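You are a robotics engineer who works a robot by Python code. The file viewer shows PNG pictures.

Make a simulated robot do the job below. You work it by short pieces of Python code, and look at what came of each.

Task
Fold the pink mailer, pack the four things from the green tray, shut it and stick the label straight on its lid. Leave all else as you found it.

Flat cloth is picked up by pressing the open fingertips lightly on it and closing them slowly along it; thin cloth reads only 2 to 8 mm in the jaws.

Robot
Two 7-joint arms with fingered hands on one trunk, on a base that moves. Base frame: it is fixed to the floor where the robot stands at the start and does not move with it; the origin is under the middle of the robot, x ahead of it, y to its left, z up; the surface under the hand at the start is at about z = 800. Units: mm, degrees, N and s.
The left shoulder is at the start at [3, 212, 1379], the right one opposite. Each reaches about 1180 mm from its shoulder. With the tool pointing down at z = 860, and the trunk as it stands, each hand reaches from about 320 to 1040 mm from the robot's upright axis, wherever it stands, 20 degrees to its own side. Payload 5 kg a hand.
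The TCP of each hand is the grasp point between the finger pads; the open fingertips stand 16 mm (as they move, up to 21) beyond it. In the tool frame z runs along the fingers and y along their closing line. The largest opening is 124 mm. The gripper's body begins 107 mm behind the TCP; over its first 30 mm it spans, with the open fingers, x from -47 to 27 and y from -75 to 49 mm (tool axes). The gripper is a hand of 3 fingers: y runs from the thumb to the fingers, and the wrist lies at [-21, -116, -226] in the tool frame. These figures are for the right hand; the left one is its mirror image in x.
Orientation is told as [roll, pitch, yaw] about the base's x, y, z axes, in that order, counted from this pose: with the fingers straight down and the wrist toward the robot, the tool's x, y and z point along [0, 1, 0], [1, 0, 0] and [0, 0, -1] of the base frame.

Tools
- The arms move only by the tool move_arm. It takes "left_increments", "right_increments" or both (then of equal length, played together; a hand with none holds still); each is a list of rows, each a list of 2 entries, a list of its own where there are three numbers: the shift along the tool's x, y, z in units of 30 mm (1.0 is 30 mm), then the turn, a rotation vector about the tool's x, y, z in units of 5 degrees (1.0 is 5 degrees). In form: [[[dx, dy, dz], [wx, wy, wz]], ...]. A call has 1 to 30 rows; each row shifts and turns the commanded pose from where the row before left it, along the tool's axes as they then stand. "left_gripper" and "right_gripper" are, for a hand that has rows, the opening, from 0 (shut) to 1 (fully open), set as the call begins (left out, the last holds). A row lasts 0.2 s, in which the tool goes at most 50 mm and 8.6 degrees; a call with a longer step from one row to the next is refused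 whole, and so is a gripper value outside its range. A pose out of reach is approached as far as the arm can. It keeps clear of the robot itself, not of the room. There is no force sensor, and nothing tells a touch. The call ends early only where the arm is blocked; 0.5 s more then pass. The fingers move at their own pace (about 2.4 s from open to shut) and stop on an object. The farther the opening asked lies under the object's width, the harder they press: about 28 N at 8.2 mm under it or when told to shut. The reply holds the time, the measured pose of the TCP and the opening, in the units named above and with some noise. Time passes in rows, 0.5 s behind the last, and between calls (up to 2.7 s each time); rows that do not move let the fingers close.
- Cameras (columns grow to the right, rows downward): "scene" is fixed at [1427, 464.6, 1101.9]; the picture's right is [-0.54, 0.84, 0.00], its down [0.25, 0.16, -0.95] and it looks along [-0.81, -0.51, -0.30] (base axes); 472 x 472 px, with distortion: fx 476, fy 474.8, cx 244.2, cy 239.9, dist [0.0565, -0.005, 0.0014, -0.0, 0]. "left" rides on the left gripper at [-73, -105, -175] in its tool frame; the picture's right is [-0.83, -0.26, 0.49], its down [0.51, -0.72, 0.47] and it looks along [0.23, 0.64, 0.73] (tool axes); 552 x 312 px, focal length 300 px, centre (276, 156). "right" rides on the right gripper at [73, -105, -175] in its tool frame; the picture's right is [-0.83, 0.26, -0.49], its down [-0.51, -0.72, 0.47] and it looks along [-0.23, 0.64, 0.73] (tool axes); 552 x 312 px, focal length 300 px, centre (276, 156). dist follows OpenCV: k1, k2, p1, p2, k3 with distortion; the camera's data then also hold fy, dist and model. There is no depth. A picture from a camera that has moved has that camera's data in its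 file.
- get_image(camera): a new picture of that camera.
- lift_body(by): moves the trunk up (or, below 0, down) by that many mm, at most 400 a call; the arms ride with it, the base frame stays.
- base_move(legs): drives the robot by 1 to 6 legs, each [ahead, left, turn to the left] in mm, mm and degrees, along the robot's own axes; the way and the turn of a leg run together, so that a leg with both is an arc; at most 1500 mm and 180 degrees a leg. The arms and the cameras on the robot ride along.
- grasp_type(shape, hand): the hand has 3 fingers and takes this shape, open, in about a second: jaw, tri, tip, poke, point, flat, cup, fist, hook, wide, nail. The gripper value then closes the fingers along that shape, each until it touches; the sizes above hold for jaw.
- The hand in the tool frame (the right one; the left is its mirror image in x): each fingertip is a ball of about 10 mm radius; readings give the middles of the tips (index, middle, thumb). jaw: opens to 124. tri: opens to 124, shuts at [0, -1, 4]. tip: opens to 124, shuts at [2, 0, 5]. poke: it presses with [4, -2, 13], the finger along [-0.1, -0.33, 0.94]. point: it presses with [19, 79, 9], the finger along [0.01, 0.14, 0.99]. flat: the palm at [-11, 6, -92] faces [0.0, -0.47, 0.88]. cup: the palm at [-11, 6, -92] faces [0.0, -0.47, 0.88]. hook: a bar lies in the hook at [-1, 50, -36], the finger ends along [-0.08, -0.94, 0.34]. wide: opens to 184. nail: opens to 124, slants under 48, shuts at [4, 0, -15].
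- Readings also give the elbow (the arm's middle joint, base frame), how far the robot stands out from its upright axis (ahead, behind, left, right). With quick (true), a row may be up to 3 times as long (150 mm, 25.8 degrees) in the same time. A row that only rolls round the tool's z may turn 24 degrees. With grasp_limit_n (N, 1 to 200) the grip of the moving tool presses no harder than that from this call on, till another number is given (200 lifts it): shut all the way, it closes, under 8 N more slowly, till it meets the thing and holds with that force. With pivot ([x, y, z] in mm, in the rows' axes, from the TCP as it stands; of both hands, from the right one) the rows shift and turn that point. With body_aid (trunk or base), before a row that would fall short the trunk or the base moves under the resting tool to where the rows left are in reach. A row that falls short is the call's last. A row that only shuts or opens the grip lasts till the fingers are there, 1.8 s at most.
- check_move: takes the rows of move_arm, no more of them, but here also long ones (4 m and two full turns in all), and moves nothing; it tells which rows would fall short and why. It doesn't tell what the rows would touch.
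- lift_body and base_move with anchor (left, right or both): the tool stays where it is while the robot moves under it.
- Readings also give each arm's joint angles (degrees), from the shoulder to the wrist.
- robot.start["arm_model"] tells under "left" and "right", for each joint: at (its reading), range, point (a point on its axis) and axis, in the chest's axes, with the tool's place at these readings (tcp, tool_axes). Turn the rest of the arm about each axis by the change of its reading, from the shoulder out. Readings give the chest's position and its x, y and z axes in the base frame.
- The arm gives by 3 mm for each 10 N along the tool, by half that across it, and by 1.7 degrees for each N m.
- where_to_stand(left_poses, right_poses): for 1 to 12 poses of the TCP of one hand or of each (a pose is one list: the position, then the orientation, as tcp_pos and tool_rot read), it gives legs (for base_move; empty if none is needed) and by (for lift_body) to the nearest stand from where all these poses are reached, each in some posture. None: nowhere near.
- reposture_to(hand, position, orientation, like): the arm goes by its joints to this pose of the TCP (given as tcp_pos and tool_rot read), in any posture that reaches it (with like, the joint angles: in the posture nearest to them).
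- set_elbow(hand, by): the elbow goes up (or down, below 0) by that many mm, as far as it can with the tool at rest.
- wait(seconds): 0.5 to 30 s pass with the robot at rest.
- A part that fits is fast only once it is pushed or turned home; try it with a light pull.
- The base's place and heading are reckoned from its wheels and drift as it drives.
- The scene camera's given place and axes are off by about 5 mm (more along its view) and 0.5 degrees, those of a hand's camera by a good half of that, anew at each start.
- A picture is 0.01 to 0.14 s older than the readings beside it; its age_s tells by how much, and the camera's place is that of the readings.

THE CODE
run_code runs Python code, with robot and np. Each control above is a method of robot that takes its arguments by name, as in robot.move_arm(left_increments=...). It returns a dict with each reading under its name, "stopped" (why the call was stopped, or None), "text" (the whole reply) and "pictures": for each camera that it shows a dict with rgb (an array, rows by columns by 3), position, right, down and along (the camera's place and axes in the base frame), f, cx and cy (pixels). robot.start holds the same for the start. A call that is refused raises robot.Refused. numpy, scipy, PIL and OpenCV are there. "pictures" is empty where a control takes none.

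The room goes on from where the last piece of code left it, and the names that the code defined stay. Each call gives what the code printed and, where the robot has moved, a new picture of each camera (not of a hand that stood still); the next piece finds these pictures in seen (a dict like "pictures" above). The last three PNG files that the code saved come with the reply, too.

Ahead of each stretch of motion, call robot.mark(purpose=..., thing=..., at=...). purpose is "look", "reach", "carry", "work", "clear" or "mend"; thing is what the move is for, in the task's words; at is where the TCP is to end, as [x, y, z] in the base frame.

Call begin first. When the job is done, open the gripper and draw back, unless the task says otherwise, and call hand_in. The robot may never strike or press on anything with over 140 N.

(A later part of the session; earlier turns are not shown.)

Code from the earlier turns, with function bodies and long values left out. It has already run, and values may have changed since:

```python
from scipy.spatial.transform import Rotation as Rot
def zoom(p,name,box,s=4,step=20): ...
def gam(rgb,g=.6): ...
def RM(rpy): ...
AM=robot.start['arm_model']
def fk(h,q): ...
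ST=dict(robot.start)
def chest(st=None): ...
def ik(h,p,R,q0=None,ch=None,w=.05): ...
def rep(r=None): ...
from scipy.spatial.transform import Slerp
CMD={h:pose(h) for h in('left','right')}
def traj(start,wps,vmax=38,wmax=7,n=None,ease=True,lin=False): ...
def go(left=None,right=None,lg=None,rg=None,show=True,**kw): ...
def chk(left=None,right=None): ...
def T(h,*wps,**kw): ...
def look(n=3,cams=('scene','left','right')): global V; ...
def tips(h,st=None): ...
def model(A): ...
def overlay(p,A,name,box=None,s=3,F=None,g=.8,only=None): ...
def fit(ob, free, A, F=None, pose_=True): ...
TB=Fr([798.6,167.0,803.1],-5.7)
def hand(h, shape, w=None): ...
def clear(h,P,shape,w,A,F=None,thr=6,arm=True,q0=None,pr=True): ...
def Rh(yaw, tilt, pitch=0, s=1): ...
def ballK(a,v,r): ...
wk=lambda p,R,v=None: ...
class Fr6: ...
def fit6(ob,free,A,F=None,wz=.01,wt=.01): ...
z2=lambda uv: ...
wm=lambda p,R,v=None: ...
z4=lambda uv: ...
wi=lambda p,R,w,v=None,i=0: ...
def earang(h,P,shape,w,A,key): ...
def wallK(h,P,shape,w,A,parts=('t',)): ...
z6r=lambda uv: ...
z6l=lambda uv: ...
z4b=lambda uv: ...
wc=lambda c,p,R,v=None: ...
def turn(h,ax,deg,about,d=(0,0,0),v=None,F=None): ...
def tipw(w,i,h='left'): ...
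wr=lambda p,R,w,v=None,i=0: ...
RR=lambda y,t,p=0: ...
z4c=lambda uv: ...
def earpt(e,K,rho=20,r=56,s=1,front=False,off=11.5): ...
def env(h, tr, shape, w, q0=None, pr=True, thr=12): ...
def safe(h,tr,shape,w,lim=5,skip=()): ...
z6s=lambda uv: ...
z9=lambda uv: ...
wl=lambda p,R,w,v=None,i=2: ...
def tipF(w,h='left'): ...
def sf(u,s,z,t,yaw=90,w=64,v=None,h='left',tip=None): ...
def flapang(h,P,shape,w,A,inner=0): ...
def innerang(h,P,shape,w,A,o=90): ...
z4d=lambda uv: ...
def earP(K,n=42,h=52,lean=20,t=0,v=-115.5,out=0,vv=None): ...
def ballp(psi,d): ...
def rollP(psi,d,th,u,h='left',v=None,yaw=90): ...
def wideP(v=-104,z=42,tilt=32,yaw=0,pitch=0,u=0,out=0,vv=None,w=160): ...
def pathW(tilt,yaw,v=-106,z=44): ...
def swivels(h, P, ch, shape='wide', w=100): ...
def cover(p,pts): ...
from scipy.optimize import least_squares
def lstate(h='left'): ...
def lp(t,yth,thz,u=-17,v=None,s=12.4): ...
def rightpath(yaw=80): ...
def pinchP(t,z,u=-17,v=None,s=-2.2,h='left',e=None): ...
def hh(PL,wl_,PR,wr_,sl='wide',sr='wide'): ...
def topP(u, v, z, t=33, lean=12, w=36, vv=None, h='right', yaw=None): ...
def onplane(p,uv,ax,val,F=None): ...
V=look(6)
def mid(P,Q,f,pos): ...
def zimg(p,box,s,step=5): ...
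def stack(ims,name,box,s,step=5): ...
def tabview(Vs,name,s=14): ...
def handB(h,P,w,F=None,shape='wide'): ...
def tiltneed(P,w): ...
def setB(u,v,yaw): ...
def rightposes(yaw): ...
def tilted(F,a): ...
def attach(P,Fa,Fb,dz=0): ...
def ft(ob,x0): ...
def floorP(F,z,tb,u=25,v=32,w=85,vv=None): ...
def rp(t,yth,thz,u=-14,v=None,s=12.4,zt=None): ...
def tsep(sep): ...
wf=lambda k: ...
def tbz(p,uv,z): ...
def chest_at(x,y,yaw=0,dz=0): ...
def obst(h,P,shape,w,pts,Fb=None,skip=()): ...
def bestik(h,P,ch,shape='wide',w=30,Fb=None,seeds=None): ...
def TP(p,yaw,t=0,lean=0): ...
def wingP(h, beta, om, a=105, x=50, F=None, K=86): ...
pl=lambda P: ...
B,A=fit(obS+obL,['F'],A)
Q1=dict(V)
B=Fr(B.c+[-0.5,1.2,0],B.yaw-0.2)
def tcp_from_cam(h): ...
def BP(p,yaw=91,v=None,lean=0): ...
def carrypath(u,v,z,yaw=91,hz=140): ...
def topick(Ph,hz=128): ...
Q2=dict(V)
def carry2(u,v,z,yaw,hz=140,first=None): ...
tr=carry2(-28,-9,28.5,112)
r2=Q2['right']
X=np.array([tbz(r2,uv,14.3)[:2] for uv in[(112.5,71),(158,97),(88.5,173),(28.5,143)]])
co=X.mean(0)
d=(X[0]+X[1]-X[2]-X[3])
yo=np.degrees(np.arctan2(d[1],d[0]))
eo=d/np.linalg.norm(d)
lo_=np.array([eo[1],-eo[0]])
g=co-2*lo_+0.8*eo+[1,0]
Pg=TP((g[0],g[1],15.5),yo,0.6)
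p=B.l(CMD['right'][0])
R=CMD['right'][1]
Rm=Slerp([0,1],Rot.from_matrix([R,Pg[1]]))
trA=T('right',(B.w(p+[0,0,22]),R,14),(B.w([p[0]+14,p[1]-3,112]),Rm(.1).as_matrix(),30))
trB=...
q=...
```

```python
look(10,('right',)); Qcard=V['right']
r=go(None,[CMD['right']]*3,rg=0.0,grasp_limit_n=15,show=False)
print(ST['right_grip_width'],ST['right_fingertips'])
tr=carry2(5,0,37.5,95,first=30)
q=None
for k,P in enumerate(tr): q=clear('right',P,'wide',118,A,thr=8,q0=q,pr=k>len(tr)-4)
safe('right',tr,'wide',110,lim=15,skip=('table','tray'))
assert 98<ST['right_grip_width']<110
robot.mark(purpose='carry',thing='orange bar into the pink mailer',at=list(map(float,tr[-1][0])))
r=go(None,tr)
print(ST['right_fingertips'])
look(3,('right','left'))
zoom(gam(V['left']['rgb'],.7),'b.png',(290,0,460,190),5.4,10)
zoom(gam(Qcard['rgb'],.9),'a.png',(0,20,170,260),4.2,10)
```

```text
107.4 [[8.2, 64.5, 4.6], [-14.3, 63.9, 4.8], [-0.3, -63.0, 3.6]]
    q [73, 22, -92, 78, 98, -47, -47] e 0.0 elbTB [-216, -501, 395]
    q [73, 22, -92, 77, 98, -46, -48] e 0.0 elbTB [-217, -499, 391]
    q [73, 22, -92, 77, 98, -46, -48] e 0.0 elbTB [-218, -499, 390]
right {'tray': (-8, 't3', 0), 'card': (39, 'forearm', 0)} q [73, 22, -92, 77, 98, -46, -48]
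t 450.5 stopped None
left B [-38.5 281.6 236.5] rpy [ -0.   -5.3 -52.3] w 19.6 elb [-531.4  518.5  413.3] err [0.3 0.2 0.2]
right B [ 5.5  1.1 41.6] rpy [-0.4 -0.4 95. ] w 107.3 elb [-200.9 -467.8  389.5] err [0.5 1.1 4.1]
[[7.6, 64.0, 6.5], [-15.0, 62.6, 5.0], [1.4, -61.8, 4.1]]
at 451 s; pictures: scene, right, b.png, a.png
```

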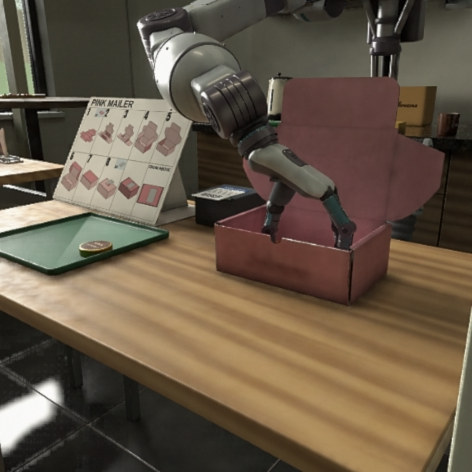

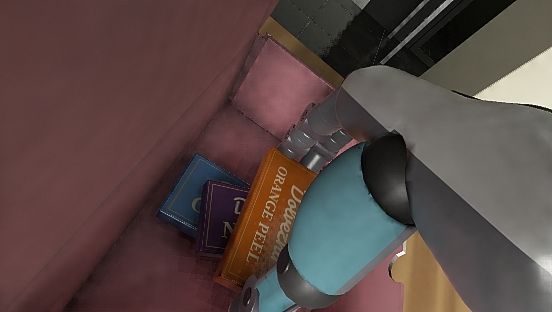

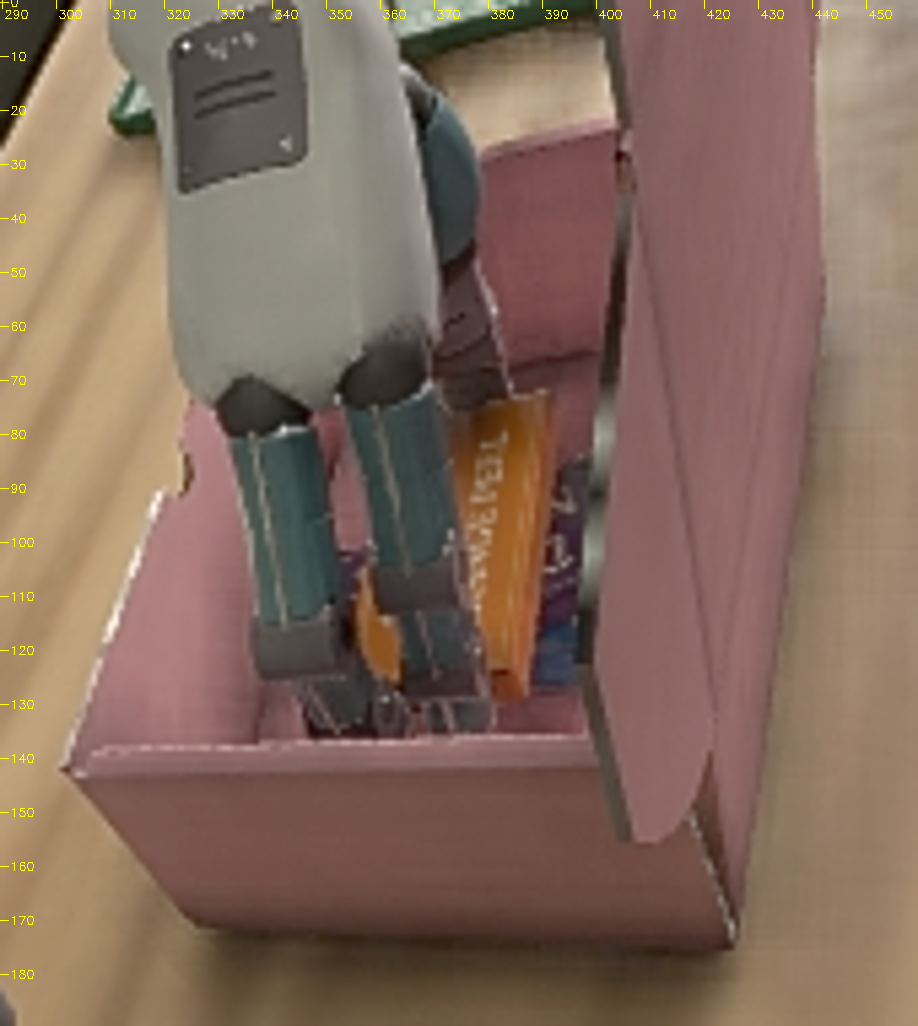

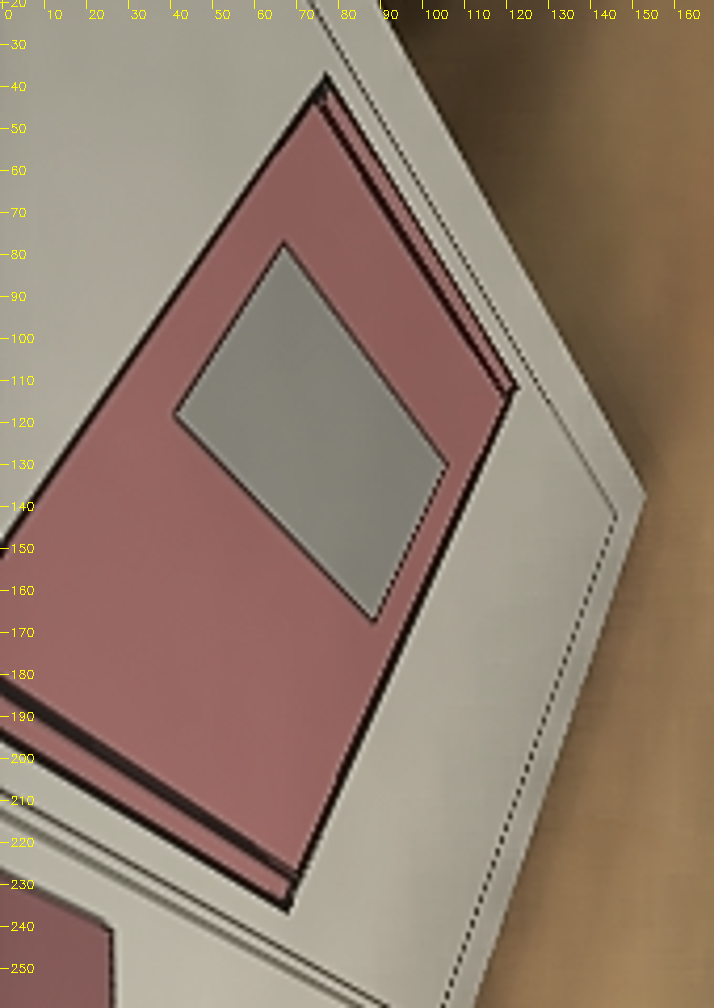

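```python
r1=Q1['right']; 
# tin: top rim points in two right-camera pictures
def circ(P):
    s=least_squares(lambda x:np.linalg.norm(P-x[:2],axis=1)-x[2],[*P.mean(0),29]); return s.x
rim=[(191,139),(207,143.5),(217.5,156),(218,168),(211,180.5),(198,185.5),(183,181),(171,168.5),(168,156),(175,143.5)]
for h in(15,17): print(h,circ(np.array([tbz(r1,uv,h)[:2] for uv in rim])),[np.round(tbz(r1,uv,1.7)[:2]) for uv in[(191,190),(165,165)]])
for uv in[(140,128),(140,131),(260,165),(260,169)]: print(uv,np.round(tbz(r1,uv,10)[:2],1))
ct=np.array([113.5,-364.5])
for by in(48,150,220):
    ch=chest_at(111,by); print('base',by)
    q=np.array(ST['right_joint angles'])
    seq=[('up',BP((20,-60,135),90)),('mid',TP((80,-250,130),50)),('tinh',TP((*ct,100),0)),('tin',TP((*ct,16),0)),('mid',TP((80,-250,130),50)),('box',BP((5,0,56),92)),('up',BP((20,-60,135),90)),('w',(B.w((-60,-170,270)),B.R@RM([0,0,40]))),('w0',wingP('right',86,0)),('w45',wingP('right',86,45)),('w92',wingP('right',86,92)),('w50',wingP('right',50,92)),('l',TP((-60,-250,150),20,-20)),('label',TP((-127,-305,72),0,-50))]
    o=[]
    for n,P in seq:
        q,e,pts=ik('right',P[0],P[1],q,ch=ch); o.append((n,round(e),obst('right',P,'wide',40,pts,skip=('table','tray','printer','pillar'))[0],int(TB.l(pts[3])[2]),int(q[5])))
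    print(o)
    q=np.array(ST['left_joint angles']); o=[]
    for n,P in[('w0',wingP('left',86,0)),('w45',wingP('left',86,45)),('w92',wingP('left',86,92)),('w50',wingP('left',50,92))]:
        q,e,pts=ik('left',P[0],P[1],q,ch=ch); o.append((n,round(e),obst('left',P,'wide',10,pts,skip=('table',))[0],np.round(q).astype(int).tolist()))
    print(o)
```

```text
15 [ 114.3 -360.8   29.1] [array([ 121., -390.]), array([  86., -370.])]
17 [ 114.  -362.    28.9] [array([ 121., -390.]), array([  86., -370.])]
(140, 128) [  49.  -339.3]
(140, 131) [  50.1 -343.1]
(260, 165) [ 197.  -332.8]
(260, 169) [ 197.6 -338.8]
base 48
[('up', 0, 116, 444, -49), ('mid', 0, 107, 449, -41), ('tinh', 0, 63, 409, -58), ('tin', 0, 15, 374, -52), ('mid', 0, 75, 409, -47), ('box', 0, 13, 342, -54), ('up', 0, 53, 380, -59), ('w', 0, 78, 386, -73), ('w0', 0, 23, 309, -96), ('w45', 0, 33, 335, -69), ('w92', 0, 4, 321, -76), ('w50', 0, 6, 334, -99), ('l', 0, -17, 251, -98), ('label', 0, -55, 226, -113)]
[('w0', 0, 242, [27, 49, -26, 123, 36, -85, 39]), ('w45', 0, 223, [33, 46, -24, 108, 66, -77, -14]), ('w92', 0, 132, [44, 37, -29, 91, 85, -96, -60]), ('w50', 0, 36, [63, 20, -44, 39, 92, -114, -64])]
base 150
[('up', 0, 109, 449, -51), ('mid', 0, 111, 466, -39), ('tinh', 0, 70, 431, -51), ('tin', 0, 18, 394, -45), ('mid', 0, 74, 415, -47), ('box', 0, 12, 348, -56), ('up', 0, 57, 387, -60), ('w', 0, 140, 429, -65), ('w0', 0, 73, 352, -87), ('w45', 0, 68, 369, -63), ('w92', 0, 32, 342, -76), ('w50', 0, 16, 342, -102), ('l', 0, 13, 286, -92), ('label', 0, -36, 267, -108)]
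[('w0', 0, 242, [32, 38, -33, 124, 27, -93, 43]), ('w45', 0, 223, [36, 38, -30, 111, 58, -80, -6]), ('w92', 0, 132, [46, 29, -33, 93, 80, -94, -53]), ('w50', 0, 36, [61, 13, -37, 42, 85, -113, -58])]
base 220
[('up', 0, 105, 452, -54), ('mid', 0, 110, 474, -40), ('tinh', 0, 72, 442, -46), ('tin', 0, 21, 406, -40), ('mid', 0, 75, 419, -48), ('box', 0, 18, 352, -58), ('up', 0, 60, 393, -62), ('w', 0, 164, 463, -59), ('w0', 0, 100, 391, -80), ('w45', 0, 85, 396, -59), ('w92', 0, 50, 360, -77), ('w50', 0, 40, 353, -104), ('l', 0, 37, 319, -87), ('label', 0, -19, 300, -104)]
[('w0', 0, 242, [35, 30, -38, 123, 22, -98, 45]), ('w45', 0, 223, [39, 32, -35, 111, 52, -82, -1]), ('w92', 0, 132, [47, 24, -36, 93, 76, -93, -49]), ('w50', 0, 36, [61, 8, -37, 41, 83, -110, -55])]
at 451 s; pictures: none, as the robot has not moved
```

```python
def ik_elb(h,P,q0,dz):
    c,Rc=chest(); lo,hi=np.array(AM[h]['range']).T; pl=Rc.T@(P[0]-c); Rl=Rc.T@P[1]; q0=np.array(q0,float)
    z0=(fk(h,q0)[2]@Rc.T+c)[3][2]
    def f(q):
        Pp,RR_,pts=fk(h,q); return np.r_[Pp-pl,200*Rot.from_matrix(RR_@Rl.T).as_rotvec(),.2*((pts@Rc.T+c)[3][2]-z0-dz),.02*(q-q0)]
    return least_squares(f,np.clip(q0,lo+2,hi-2),bounds=(lo+1,hi-1)).x
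def simarm(h,tr,q,w=60,shape='wide',skip=('table','tray','printer')):
    o=[]
    for P in tr:
        q,e,pts=ik(h,P[0],P[1],q); o.append((obst(h,P,shape,w,pts,skip=skip),round(e),int(TB.l(pts[3])[2]),np.round(q).astype(int).tolist()))
    i=int(np.argmin([a[0][0] for a in o])); print(h,'worst',i,o[i],'max e',max(a[1] for a in o),'q6',min(a[3][5] for a in o),'end',o[-1][2:]); return q
ct=np.array([114,-361.5]); yt=2
Pg=TP((ct[0]+1,ct[1]-2,16),yt,0.6)
p=B.l(CMD['right'][0]); R=CMD['right'][1]
trA=T('right',(B.w(p+[0,0,22]),R,14),(B.w([p[0]+12,p[1]-3,118]),R,30))
trB=traj(trA[-1],[(B.w([45,-70,135]),B.R@RM([0,0,75]),None),(B.w([100,-210,135]),B.R@RM([0,0,35]),None),TP((ct[0],ct[1]+2,95),yt+3,0.6)+(40,),TP((ct[0]+1,ct[1]-2,50),yt,0.6)+(28,),Pg+(11,)])
for dz in(0,40):
    q=ik_elb('right',CMD['right'],ST['right_joint angles'],dz); print(np.round(q))
    q=simarm('right',trA+trB,q)
    CMDs=dict(CMD); CMD['right']=Pg[:2]; trC=carry2(5,0,56.5,85,hz=135,first=30); CMD.update(CMDs)
    q2=simarm('right',trC,q)
q=ik_elb('right',CMD['right'],ST['right_joint angles'],40)
for k,P in enumerate(trA+trB): q=clear('right',P,'wide',122 if k<len(trA) else 90,A,thr=10,q0=q,pr=k<14)
print(len(trB),len(trC))
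```

```text
[ 72.  21. -92.  76.  98. -46. -49.]
right worst 24 ((33, 'card', 'forearm'), 0, 398, [66, 45, -87, 84, 34, -49, 65]) max e 0 q6 -52 end (398, [66, 45, -87, 84, 34, -49, 65])
right worst 0 ((37, 'card', 'forearm'), 0, 401, [67, 45, -87, 85, 34, -49, 65]) max e 0 q6 -53 end (400, [73, 24, -92, 82, 89, -42, -31])
[  78.   21. -102.   76.  107.  -40.  -51.]
right worst 24 ((69, 'card', 'forearm'), 0, 447, [77, 44, -103, 84, 36, -44, 74]) max e 0 q6 -47 end (447, [77, 44, -103, 84, 36, -44, 74])
right worst 0 ((72, 'card', 'forearm'), 0, 450, [77, 44, -102, 85, 36, -45, 74]) max e 0 q6 -47 end (449, [81, 23, -104, 82, 98, -35, -32])
    q [79, 21, -102, 77, 107, -40, -50] e 0.0 elbTB [-202, -492, 433]
    q [80, 21, -102, 78, 107, -41, -49] e 0.0 elbTB [-200, -495, 441]
    q [81, 22, -102, 79, 107, -42, -48] e 0.0 elbTB [-198, -499, 453]
    q [83, 22, -101, 80, 108, -43, -47] e 0.0 elbTB [-195, -503, 468]
    q [84, 23, -101, 81, 108, -44, -47] e 0.0 elbTB [-193, -506, 477]
    q [85, 24, -102, 82, 107, -42, -43] e 0.0 elbTB [-195, -517, 483]
    q [87, 27, -103, 85, 104, -39, -35] e 0.0 elbTB [-198, -539, 497]
    q [88, 29, -105, 87, 100, -36, -26] e 0.0 elbTB [-203, -558, 510]
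    q [90, 31, -107, 89, 96, -33, -17] e 0.0 elbTB [-207, -575, 520]
    q [91, 33, -109, 90, 90, -31, -7] e 0.0 elbTB [-213, -590, 528]
    q [92, 35, -110, 91, 83, -30, 4] e 0.0 elbTB [-219, -604, 533]
    q [91, 37, -110, 93, 76, -31, 14] e 0.0 elbTB [-226, -619, 533]
    q [91, 39, -109, 93, 69, -33, 24] e 0.0 elbTB [-234, -633, 530]
    q [90, 41, -108, 94, 63, -35, 32] e 0.0 elbTB [-242, -646, 525]
20 23
at 451 s; pictures: none, as the robot has not moved
```

```python
yt=-4; Pg=TP((ct[0]+1,ct[1]+0.3,16),yt,0.6)
trB=traj(trA[-1],[(B.w([45,-70,135]),B.R@RM([0,0,75]),None),(B.w([100,-210,135]),B.R@RM([0,0,32]),None),TP((ct[0],ct[1]+3,95),yt+3,0.6)+(40,),TP((ct[0]+1,ct[1]+.3,50),yt,0.6)+(28,),Pg+(11,)])
simarm('right',trA+trB,np.array(ST['right_joint angles']))
robot.mark(purpose='reach',thing='cocoa tin on the green tray',at=list(map(float,Pg[0])))
r=go(None,[CMD['right']]*3+trA,rg=121/184,show=False)
r=go(None,trB[:-4],rg=74/184,show=False)
print(TB.l(ST['right_elbow'])); e_=env('right',trB[-4:],'wide',74); assert e_.get('card',(99,))[0]>15
r=go(None,trB[-4:])
print(np.round(TB.l(tips('right')),1),TB.l(ST['right_elbow']))
look(3,('right','left'))
zoom(gam(V['right']['rgb'],.8),'a.png',(160,100,400,312),4,10)
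zoom(gam(V['left']['rgb'],.7),'b.png',(290,0,460,190),5.4,10)
```

```text
right worst 24 ((29, 'card', 'forearm'), 0, 391, [66, 44, -86, 85, 31, -54, 72]) max e 0 q6 -57 end (391, [66, 44, -86, 85, 31, -54, 72])
[-293.  -678.2  420.4]
right {'tray': (-11, 't3', 3), 'card': (39, 'forearm', 3)} q [68, 44, -89, 85, 32, -53, 74]
t 459.1 stopped None
left B [-38.5 283.  237.7] rpy [  0.1  -5.4 -52.4] w 19.6 elb [-530.4  518.9  415.2] err [0.2 1.6 1.4]
right B [ 142.3 -347.4   16.7] rpy [-0.  -0.9 -7. ] w 74.3 elb [-280.8 -632.5  401.3] err [0.8 1.  0.7]
[[ 163.1 -354.9   12.5]
 [ 161.8 -379.1   12.5]
 [  68.2 -357.    12.1]] [-291.2 -667.9  401.3]
at 459 s; pictures: scene, right, a.png, b.png
```

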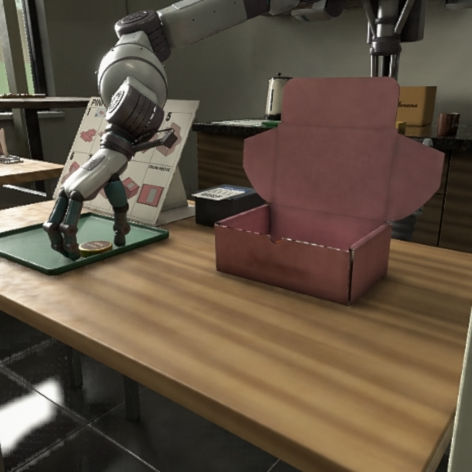

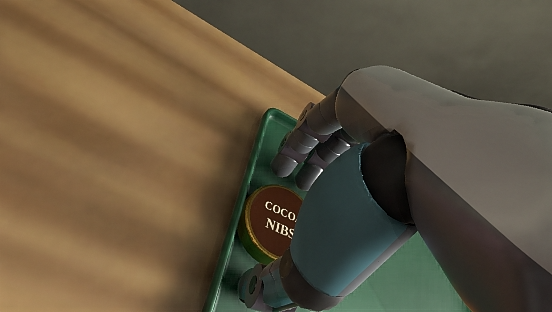

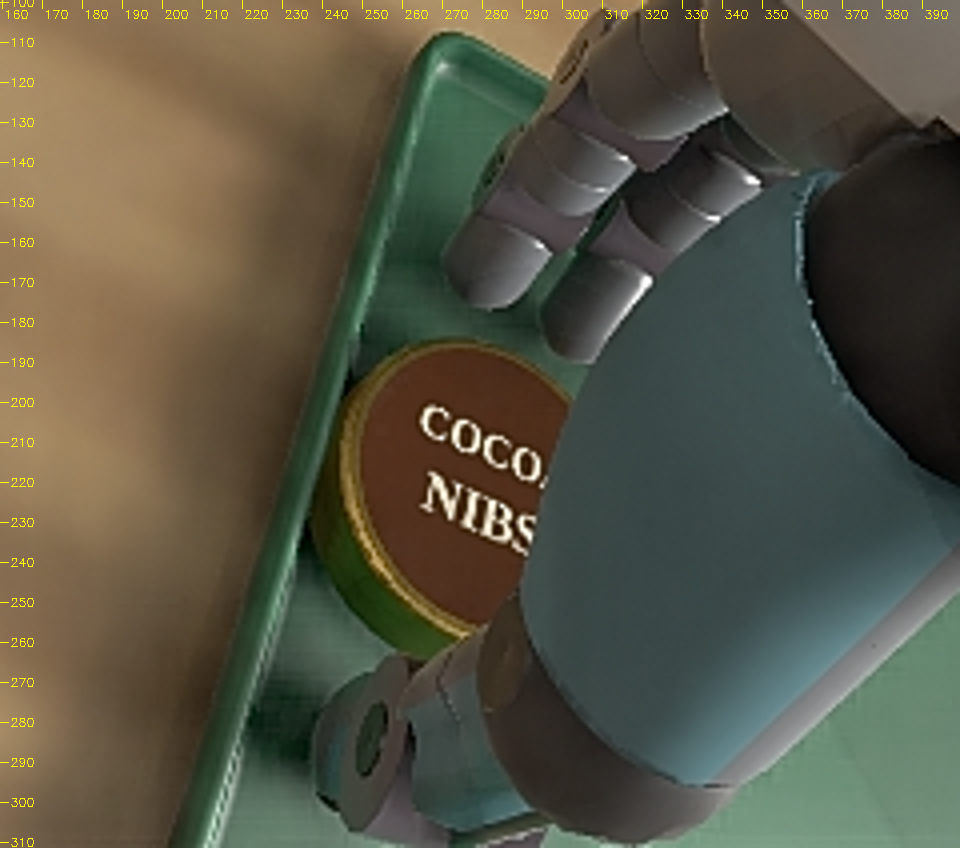

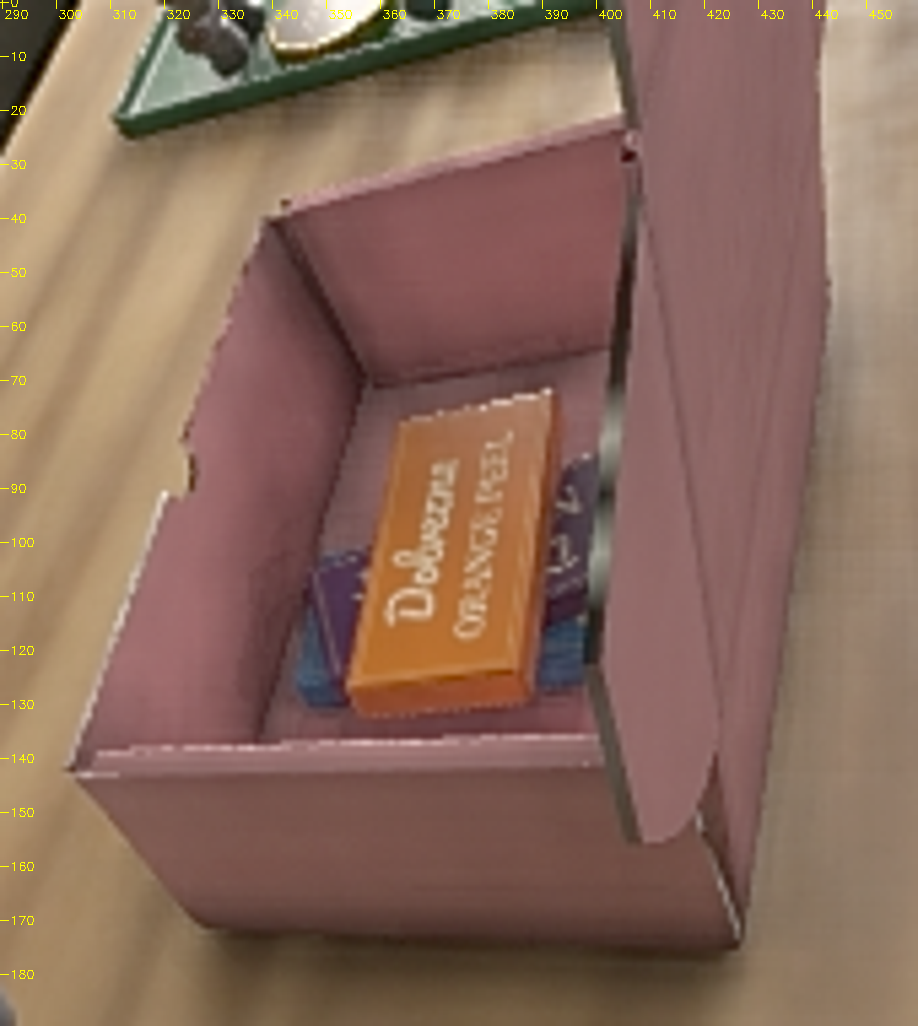

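```python
r=go(None,[CMD['right']]*4,rg=0.0,grasp_limit_n=15,show=False)
print(ST['right_grip_width'],ST['right_fingertips'])
assert 48<ST['right_grip_width']<64
tr=carry2(5,1,56,92,hz=135,first=30)
simarm('right',tr,np.array(ST['right_joint angles']))
q=None
for k,P in enumerate(tr): q=clear('right',P,'wide',66,A,thr=8,q0=q,pr=k>len(tr)-10)
robot.mark(purpose='carry',thing='cocoa tin into the pink mailer',at=list(map(float,tr[-1][0])))
r=go(None,tr)
print(ST['right_fingertips'])
look(3,('right','left','scene'))
zoom(gam(V['left']['rgb'],.7),'b.png',(290,0,460,190),5.4,10)
```

```text
47.7 [[8.0, 30.5, 4.5], [-16.2, 30.8, 5.4], [0.5, -39.3, 4.3]]
Traceback (most recent call last):
  File "code288", line 3, in <module>
    assert 48<ST['right_grip_width']<64
           ^^^^^^^^^^^^^^^^^^^^^^^^^^^^
AssertionError
at 461 s; pictures: scene, right
```

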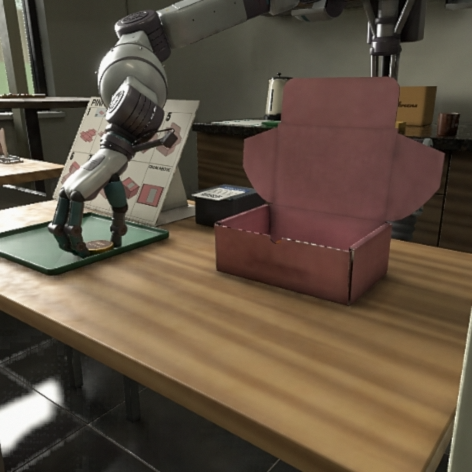

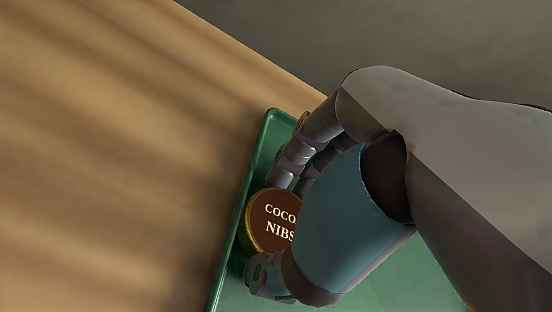

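```python
tr=carry2(5,2,56,92,hz=135,first=30)
simarm('right',tr,np.array(ST['right_joint angles']))
q=None
for k,P in enumerate(tr): q=clear('right',P,'wide',66,A,thr=8,q0=q,pr=k>len(tr)-10)
robot.mark(purpose='carry',thing='cocoa tin into the pink mailer',at=list(map(float,tr[-1][0])))
r=go(None,tr)
print(ST['right_fingertips'])
look(3,('right','left','scene'))
zoom(gam(V['left']['rgb'],.7),'b.png',(290,0,460,190),5.4,10)
```

```text
right worst 0 ((43, 'card', 'forearm'), 0, 407, [69, 44, -89, 85, 32, -53, 74]) max e 0 q6 -55 end (404, [74, 22, -93, 79, 96, -45, -42])
    q [80, 35, -93, 91, 91, -43, -24] e 0.0 elbTB [-229, -600, 465]
    q [80, 31, -92, 88, 95, -46, -32] e 0.0 elbTB [-218, -570, 456]
    q [79, 27, -92, 85, 97, -48, -36] e 0.0 elbTB [-210, -542, 449]
    q [79, 24, -92, 84, 97, -48, -39] e 0.0 elbTB [-206, -520, 441]
    q [77, 24, -92, 83, 97, -47, -40] e 0.0 elbTB [-209, -514, 428]
    q [76, 23, -93, 81, 96, -46, -41] e 0.0 elbTB [-211, -510, 417]
    q [75, 23, -93, 80, 96, -45, -42] e 0.0 elbTB [-213, -507, 410]
    q [74, 23, -93, 79, 96, -45, -42] e 0.0 elbTB [-215, -505, 405]
lid:cam 8    q [74, 22, -93, 79, 96, -45, -42] e 0.0 elbTB [-215, -505, 405]
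t 466.5 stopped None
left B [-39.1 282.3 236.8] rpy [  0.   -5.3 -52.5] w 19.6 elb [-528.5  514.7  413.5] err [-0.3  0.9  0.5]
right B [ 6.8  2.8 59.7] rpy [-0.7 -0.4 92. ] w 46.8 elb [-189.8 -474.4  412.6] err [1.8 0.8 3.7]
[[8.2, 27.3, 5.7], [-16.1, 31.8, 5.2], [0.5, -38.8, 2.2]]
at 466 s; pictures: scene, right, b.png
```

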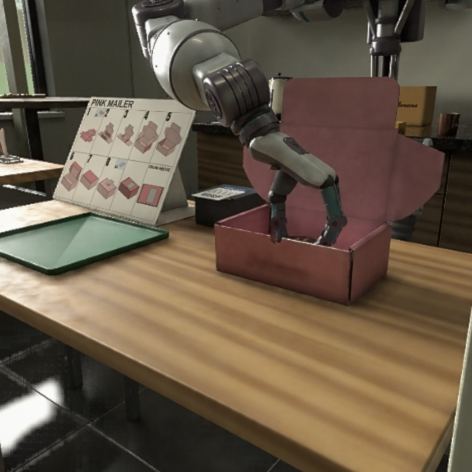

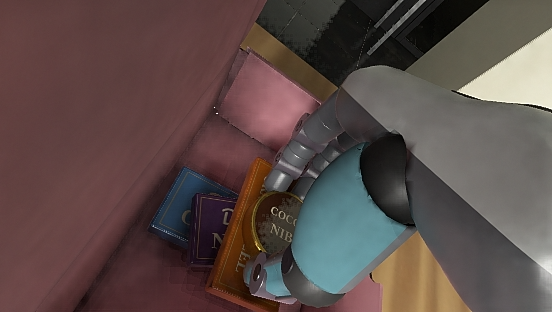

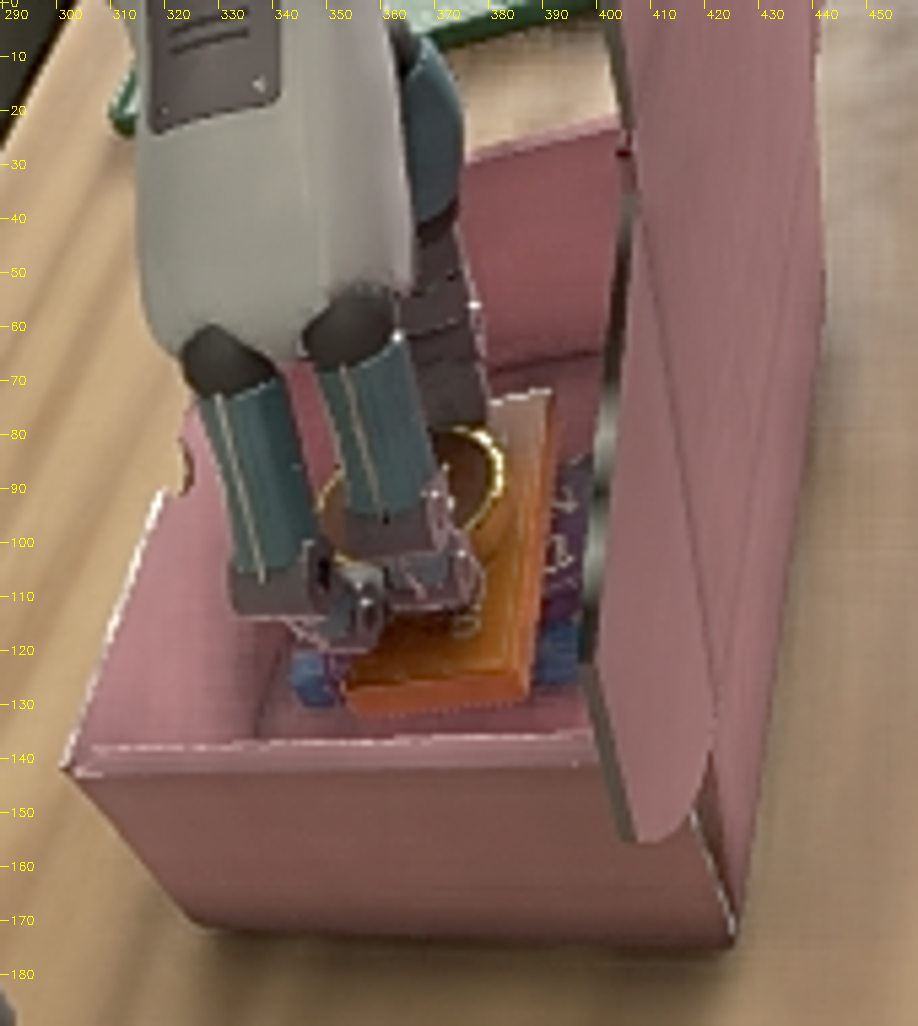

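```python
import inspect
look(1,['scene','left','right']) if True else None
print(V.keys())
rep() if False else None
print(CMD)
```

```text
dict_keys(['scene', 'left', 'right'])
{'left': (array([ 725.4,  433.4, 1039.4]), array([[ 0.8,  0.6,  0.1],
       [ 0.6, -0.8, -0.1],
       [ 0. ,  0.1, -1. ]])), 'right': (array([756.5, 152.3, 859.1]), array([[-1.,  0.,  0.],
       [ 0.,  1.,  0.],
       [ 0.,  0., -1.]]))}
at 466 s; pictures: none, as the robot has not moved
```

```python
from PIL import Image
overlay(V['scene'],A,'a.png',s=2)
overlay(V['left'],A,'b.png',s=2)
Image.fromarray(gam(V['right']['rgb'],0.8)).resize((1104,624),Image.LANCZOS).save('c.png')
print(robot.start['text'][:1500] if 'text' in robot.start else robot.start.keys())
```

```text
time: 0.0
left_tcp_pos: [652.7, 376.5, 935.1]
left_tool_rot: [0.0, 0.0, 0.0]
left_grip_width: 123.8
left_shape: jaw
left_fingertips: [[-9.6, 70.9, 4.3], [15.4, 70.9, 4.8], [-0.1, -72.4, 2.7]]
left_joint angles: [20.2, 26.0, 2.5, 107.0, 25.0, -82.9, 5.3]
left_elbow: [137.3, 426.6, 972.0]
right_tcp_pos: [684.6, -115.2, 965.6]
right_tool_rot: [0.0, 0.0, 0.0]
right_grip_width: 123.5
right_shape: jaw
right_fingertips: [[9.0, 70.9, 3.4], [-16.2, 71.4, 5.7], [-0.4, -71.6, 2.0]]
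right_joint angles: [33.6, 18.6, -26.1, 107.9, 11.8, -90.4, 29.7]
right_elbow: [238.7, -350.3, 986.0]
trunk travel left (down, up): [-563.0, 0.0]
robot x, y, heading: [-1.1, -1.1, -0.1]
stands out: [779.0, 260.0, 501.0, 434.0]
chest position: [-16.3, -1.6, 1381.1]
chest axes: [[0.9931, 0.0, -0.1172], [0.0, 1.0, 0.0], [0.1172, 0.0, 0.9931]]
at 466 s; pictures: a.png, b.png, c.png
```

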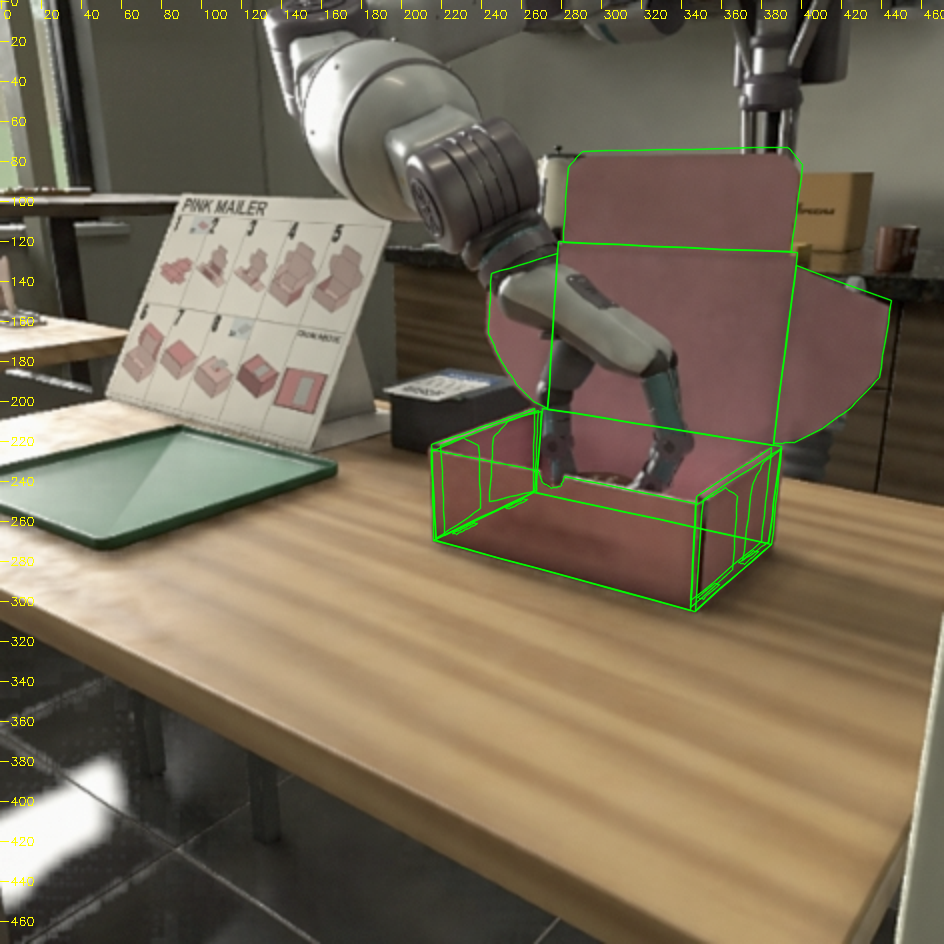

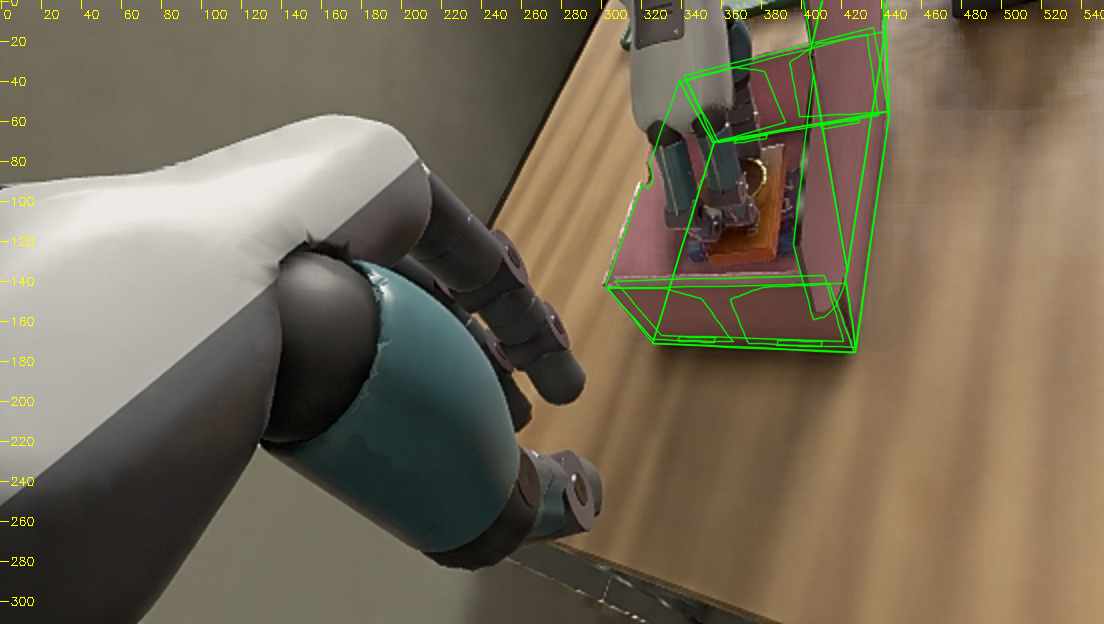

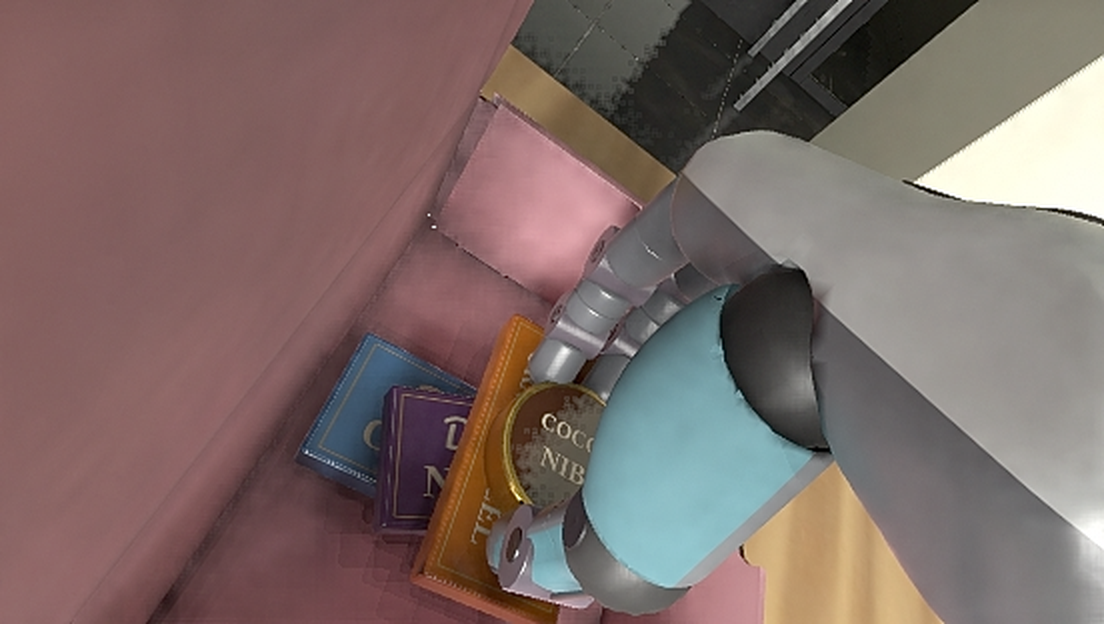

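```python
np.set_printoptions(precision=1,suppress=True)
m,fn=model(A)
print(fn['wR']([[-266,-158,0]]),fn['wL']([[-266,158,0]]))
for b in (94.5,86):
    print(b,B.l(wingP('right',b,0,K=84.5)[0]))
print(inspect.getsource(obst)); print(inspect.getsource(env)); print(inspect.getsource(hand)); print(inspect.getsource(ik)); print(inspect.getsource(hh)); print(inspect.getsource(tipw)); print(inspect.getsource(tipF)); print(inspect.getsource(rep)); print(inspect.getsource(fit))
print(ST.keys() if hasattr(ST,'keys') else type(ST))
```

```text
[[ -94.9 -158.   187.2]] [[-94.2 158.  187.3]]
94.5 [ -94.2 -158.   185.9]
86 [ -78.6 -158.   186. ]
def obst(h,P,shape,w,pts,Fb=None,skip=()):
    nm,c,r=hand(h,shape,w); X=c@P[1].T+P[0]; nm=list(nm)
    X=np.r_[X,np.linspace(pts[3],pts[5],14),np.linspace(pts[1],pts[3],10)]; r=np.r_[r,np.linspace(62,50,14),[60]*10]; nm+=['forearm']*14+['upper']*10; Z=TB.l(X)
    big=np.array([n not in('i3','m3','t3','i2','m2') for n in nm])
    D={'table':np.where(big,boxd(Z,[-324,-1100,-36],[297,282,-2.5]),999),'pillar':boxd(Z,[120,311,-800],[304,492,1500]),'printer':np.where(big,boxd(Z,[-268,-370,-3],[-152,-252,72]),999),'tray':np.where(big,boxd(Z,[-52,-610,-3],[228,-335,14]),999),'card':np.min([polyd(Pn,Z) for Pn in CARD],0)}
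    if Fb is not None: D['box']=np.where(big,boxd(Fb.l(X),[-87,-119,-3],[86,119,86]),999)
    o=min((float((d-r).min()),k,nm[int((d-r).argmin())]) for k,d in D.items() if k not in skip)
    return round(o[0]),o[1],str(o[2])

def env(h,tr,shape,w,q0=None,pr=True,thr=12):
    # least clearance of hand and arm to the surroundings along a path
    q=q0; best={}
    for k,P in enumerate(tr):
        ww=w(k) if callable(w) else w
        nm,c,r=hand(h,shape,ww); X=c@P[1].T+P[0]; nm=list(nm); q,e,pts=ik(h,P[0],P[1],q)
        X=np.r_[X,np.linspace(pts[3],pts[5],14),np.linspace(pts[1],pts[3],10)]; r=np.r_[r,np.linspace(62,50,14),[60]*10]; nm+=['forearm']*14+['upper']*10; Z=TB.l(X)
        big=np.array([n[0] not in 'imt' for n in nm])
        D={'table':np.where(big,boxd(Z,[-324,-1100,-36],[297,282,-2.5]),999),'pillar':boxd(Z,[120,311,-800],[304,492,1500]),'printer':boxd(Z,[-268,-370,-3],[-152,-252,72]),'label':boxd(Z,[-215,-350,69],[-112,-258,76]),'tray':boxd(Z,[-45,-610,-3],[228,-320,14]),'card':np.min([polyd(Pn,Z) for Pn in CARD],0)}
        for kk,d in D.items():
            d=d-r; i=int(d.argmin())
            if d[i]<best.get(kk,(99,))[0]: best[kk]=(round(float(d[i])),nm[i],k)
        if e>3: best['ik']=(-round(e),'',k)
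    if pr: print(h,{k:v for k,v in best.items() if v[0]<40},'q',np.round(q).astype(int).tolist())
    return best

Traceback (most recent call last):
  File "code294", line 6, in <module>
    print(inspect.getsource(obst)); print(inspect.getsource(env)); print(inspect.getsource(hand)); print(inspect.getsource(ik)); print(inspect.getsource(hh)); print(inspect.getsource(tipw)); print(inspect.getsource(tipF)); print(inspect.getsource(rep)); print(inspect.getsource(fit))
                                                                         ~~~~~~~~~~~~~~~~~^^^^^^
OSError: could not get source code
at 466 s; pictures: none, as the robot has not moved
```

```python
print({k:(v if k not in('text','pictures') else '..') for k,v in ST.items()})
nm,c,r=hand('left','wide',3)
for a,b,d in zip(nm,c,r): print(a,b,round(d,1))
```

```text
{'stopped': None, 'text': '..', 'time': 466.5, 'left_tcp_pos': [725.1, 434.3, 1039.9], 'left_tool_rot': [0.0, -5.3, -55.1], 'left_grip_width': 19.6, 'left_shape': 'wide', 'left_fingertips': [[-9.0, 18.7, 5.6], [16.7, 19.8, 5.6], [0.1, -20.7, 4.2]], 'left_joint angles': [36.9, 66.6, -30.4, 101.0, 95.6, -61.1, -38.4], 'left_elbow': [246.6, 688.5, 1216.6], 'right_tcp_pos': [758.4, 153.1, 862.8], 'right_tool_rot': [-0.7, -0.4, 89.4], 'right_grip_width': 46.8, 'right_shape': 'wide', 'right_fingertips': [[8.2, 27.3, 5.7], [-16.1, 31.8, 5.2], [0.5, -38.8, 2.2]], 'right_joint angles': [75.6, 22.8, -95.0, 80.0, 97.5, -42.9, -42.5], 'right_elbow': [540.5, -314.8, 1215.7], 'trunk travel left (down, up)': [-565.0, -1.0], 'robot x, y, heading': [111.0, 48.3, 0.2], 'stands out': [731.0, 260.0, 733.0, 447.0], 'chest position': [92.7, 46.7, 1383.7], 'chest axes': [[0.994, 0.002, -0.1089], [-0.002, 1.0, 0.0], [0.1089, 0.0002, 0.9941]], 'pictures': '..', 'arm_model':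 {'left': {'at': [20.17, 26.0, 2.47, 106.98, 24.97, -82.85, 5.26], 'range': [[-66.0, 170.0], [-23.0, 147.0], [-147.0, 147.0], [2.0, 144.0], [-164.0, 164.0], [-115.0, 115.0], [-172.0, 172.0]], 'point': [[20.0, 127.9, 0.0], [20.0, 211.7, 0.0], [64.5, 274.6, -121.1], [201.7, 422.8, -390.6], [335.2, 425.5, -332.0], [575.5, 398.2, -154.0], [613.5, 398.2, -193.8]], 'axis': [[0.0, -1.0, 0.0], [0.9387, 0.0, 0.3448], [-0.3099, -0.4384, 0.8437], [0.1915, -0.898, -0.3962], [-0.8002, 0.0909, -0.5927], [-0.0663, -0.9958, -0.0632], [-0.6909, 0.0001, 0.7229]], 'slides': [False, False, False, False, False, False, False], 'tcp': [716.8, 376.8, -364.5], 'tool_axes': [[0.0, 1.0, -0.0002], [0.9932, 0.0, 0.1167], [0.1167, -0.0002, -0.9932]]}, 'right': {'at': [33.62, 18.58, -26.12, 107.94, 11.8, -90.38, 29.69], 'range': [[-66.0, 170.0], [-23.0, 147.0], [-147.0, 147.0], [2.0, 144.0], [-164.0, 164.0], [-115.0, 115.0], [-172.0, 172.0]], 'point': [[20.0, -128.0, 0.0], [20.0, -211.7, 0.0], [95.3, -257.5, -113.3], [300.7, -349.2, -363.9], [415.9, -285.5, -301.2], [603.2, -136.8, -119.5], [641.2, -136.8, -159.3]], 'axis': [[0.0, -1.0, 0.0], [-0.8327, 0.0, -0.5537], [0.5249, -0.3186, -0.7893], [0.2082, -0.8511, 0.482], [0.6236, 0.4952, 0.605], [0.3579, -0.8688, 0.3422], [0.6909, -0.0001, -0.7229]], 'slides': [False, False, False, False, False, False, False], 'tcp': [744.5, -115.5, -330.0], 'tool_axes': [[0.0002, 1.0, 0.0], [0.9932, -0.0002, 0.1167], [0.1167, 0.0, -0.9932]]}}, "left joints allow a turn about the tool's z of": [190.0, -80.0], "right joints allow a turn about the tool's z of": [200.0, -140.0]}
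i1 [ -13.   31. -100.] 12.0
i1 [-12.5  33.9 -89.9] 12.0
i1 [-12.   36.8 -79.8] 12.0
i1 [-11.5  39.7 -69.7] 12.0
i1 [-11.   42.6 -59.6] 12.0
i1 [-10.5  45.4 -49.5] 12.0
i1 [-10.   48.3 -39.4] 12.0
i2 [-10.   48.3 -39.4] 11.5
i2 [ -9.5  41.9 -29.7] 11.5
i2 [ -9.   35.5 -19.9] 11.5
i2 [ -8.5  29.1 -10.2] 11.5
i3 [ -8.5  29.1 -10.2] 9.5
i3 [-8.5 11.   4. ] 9.5
m1 [  22.   31. -102.] 12.0
m1 [ 21.3  33.5 -91.8] 12.0
m1 [ 20.7  36.  -81.6] 12.0
m1 [ 20.   38.5 -71.4] 12.0
m1 [ 19.3  41.  -61.2] 12.0
m1 [ 18.7  43.5 -51. ] 12.0
m1 [ 18.   46.  -40.8] 12.0
m2 [ 18.   46.  -40.8] 11.5
m2 [ 17.3  40.4 -30.6] 11.5
m2 [ 16.7  34.8 -20.4] 11.5
m2 [ 16.   29.1 -10.2] 11.5
m3 [ 16.   29.1 -10.2] 9.5
m3 [16. 11.  4.] 9.5
t1 [  -5.  -52. -121.] 18.0
t1 [  -4.5  -49.9 -110.9] 18.0
t1 [  -4.   -47.9 -100.8] 18.0
t1 [ -3.5 -45.8 -90.6] 18.0
t1 [ -3.  -43.7 -80.5] 18.0
t1 [ -2.5 -41.6 -70.4] 18.0
t1 [ -2.  -39.6 -60.3] 18.0
t2 [ -2.  -39.6 -60.3] 12.5
t2 [ -1.5 -34.8 -50.9] 12.5
t2 [ -1.  -30.  -41.6] 12.5
t2 [ -0.5 -25.2 -32.2] 12.5
t2 [ -0.  -20.4 -22.9] 12.5
t3 [ -0.  -20.4 -22.9] 11.3
t3 [ -0.  -16.5  -9.5] 11.3
t3 [ -0.  -12.5   4. ] 11.3
palm [  -8.   25. -108.] 19.0
palm [  -7.2   17.  -113.2] 19.0
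palm [  -6.4    9.  -118.4] 19.0
palm [  -5.6    1.  -123.6] 19.0
palm [  -4.8   -7.  -128.8] 19.0
palm [  -4.  -15. -134.] 19.0
palm [  -3.2  -23.  -139.2] 19.0
palm [  -2.4  -31.  -144.4] 19.0
palm [  -1.6  -39.  -149.6] 19.0
palm [  -0.8  -47.  -154.8] 19.0
palm [  -0.  -55. -160.] 19.0
palm [  26.   25. -108.] 20.0
palm [  26.2   16.8 -112.7] 20.0
palm [  26.4    8.6 -117.5] 20.0
palm [  26.5    0.5 -122.2] 20.0
palm [  26.7   -7.7 -126.9] 20.0
palm [  26.9  -15.9 -131.6] 20.0
palm [  27.1  -24.1 -136.4] 20.0
palm [  27.3  -32.3 -141.1] 20.0
palm [  27.5  -40.5 -145.8] 20.0
palm [  27.6  -48.6 -150.5] 20.0
palm [  27.8  -56.8 -155.3] 20.0
palm [  28.  -65. -160.] 20.0
palm [  10.    0. -122.] 24.0
palm [  10.6   -8.6 -127.4] 24.0
palm [  11.1  -17.1 -132.9] 24.0
palm [  11.7  -25.7 -138.3] 24.0
palm [  12.3  -34.3 -143.7] 24.0
palm [  12.9  -42.9 -149.1] 24.0
palm [  13.4  -51.4 -154.6] 24.0
palm [  14.  -60. -160.] 24.0
flange [  21.  -78. -176.] 38.0
flange [  21.   -86.5 -187. ] 38.0
flange [  21.  -95. -198.] 38.0
wrist [  21. -116. -226.] 65.0
wrist [  21. -116. -227.] 65.0
cam [ -78. -115. -188.] 22.0
cam [ -78. -116. -189.] 22.0
cam [ -10.  -85. -180.] 9.0
cam [ -19.   -88.6 -180.7] 9.0
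cam [ -28.   -92.1 -181.4] 9.0
cam [ -37.   -95.7 -182.1] 9.0
cam [ -46.   -99.3 -182.9] 9.0
cam [ -55.  -102.9 -183.6] 9.0
cam [ -64.  -106.4 -184.3] 9.0
cam [ -73. -110. -185.] 9.0
at 466 s; pictures: none, as the robot has not moved
```

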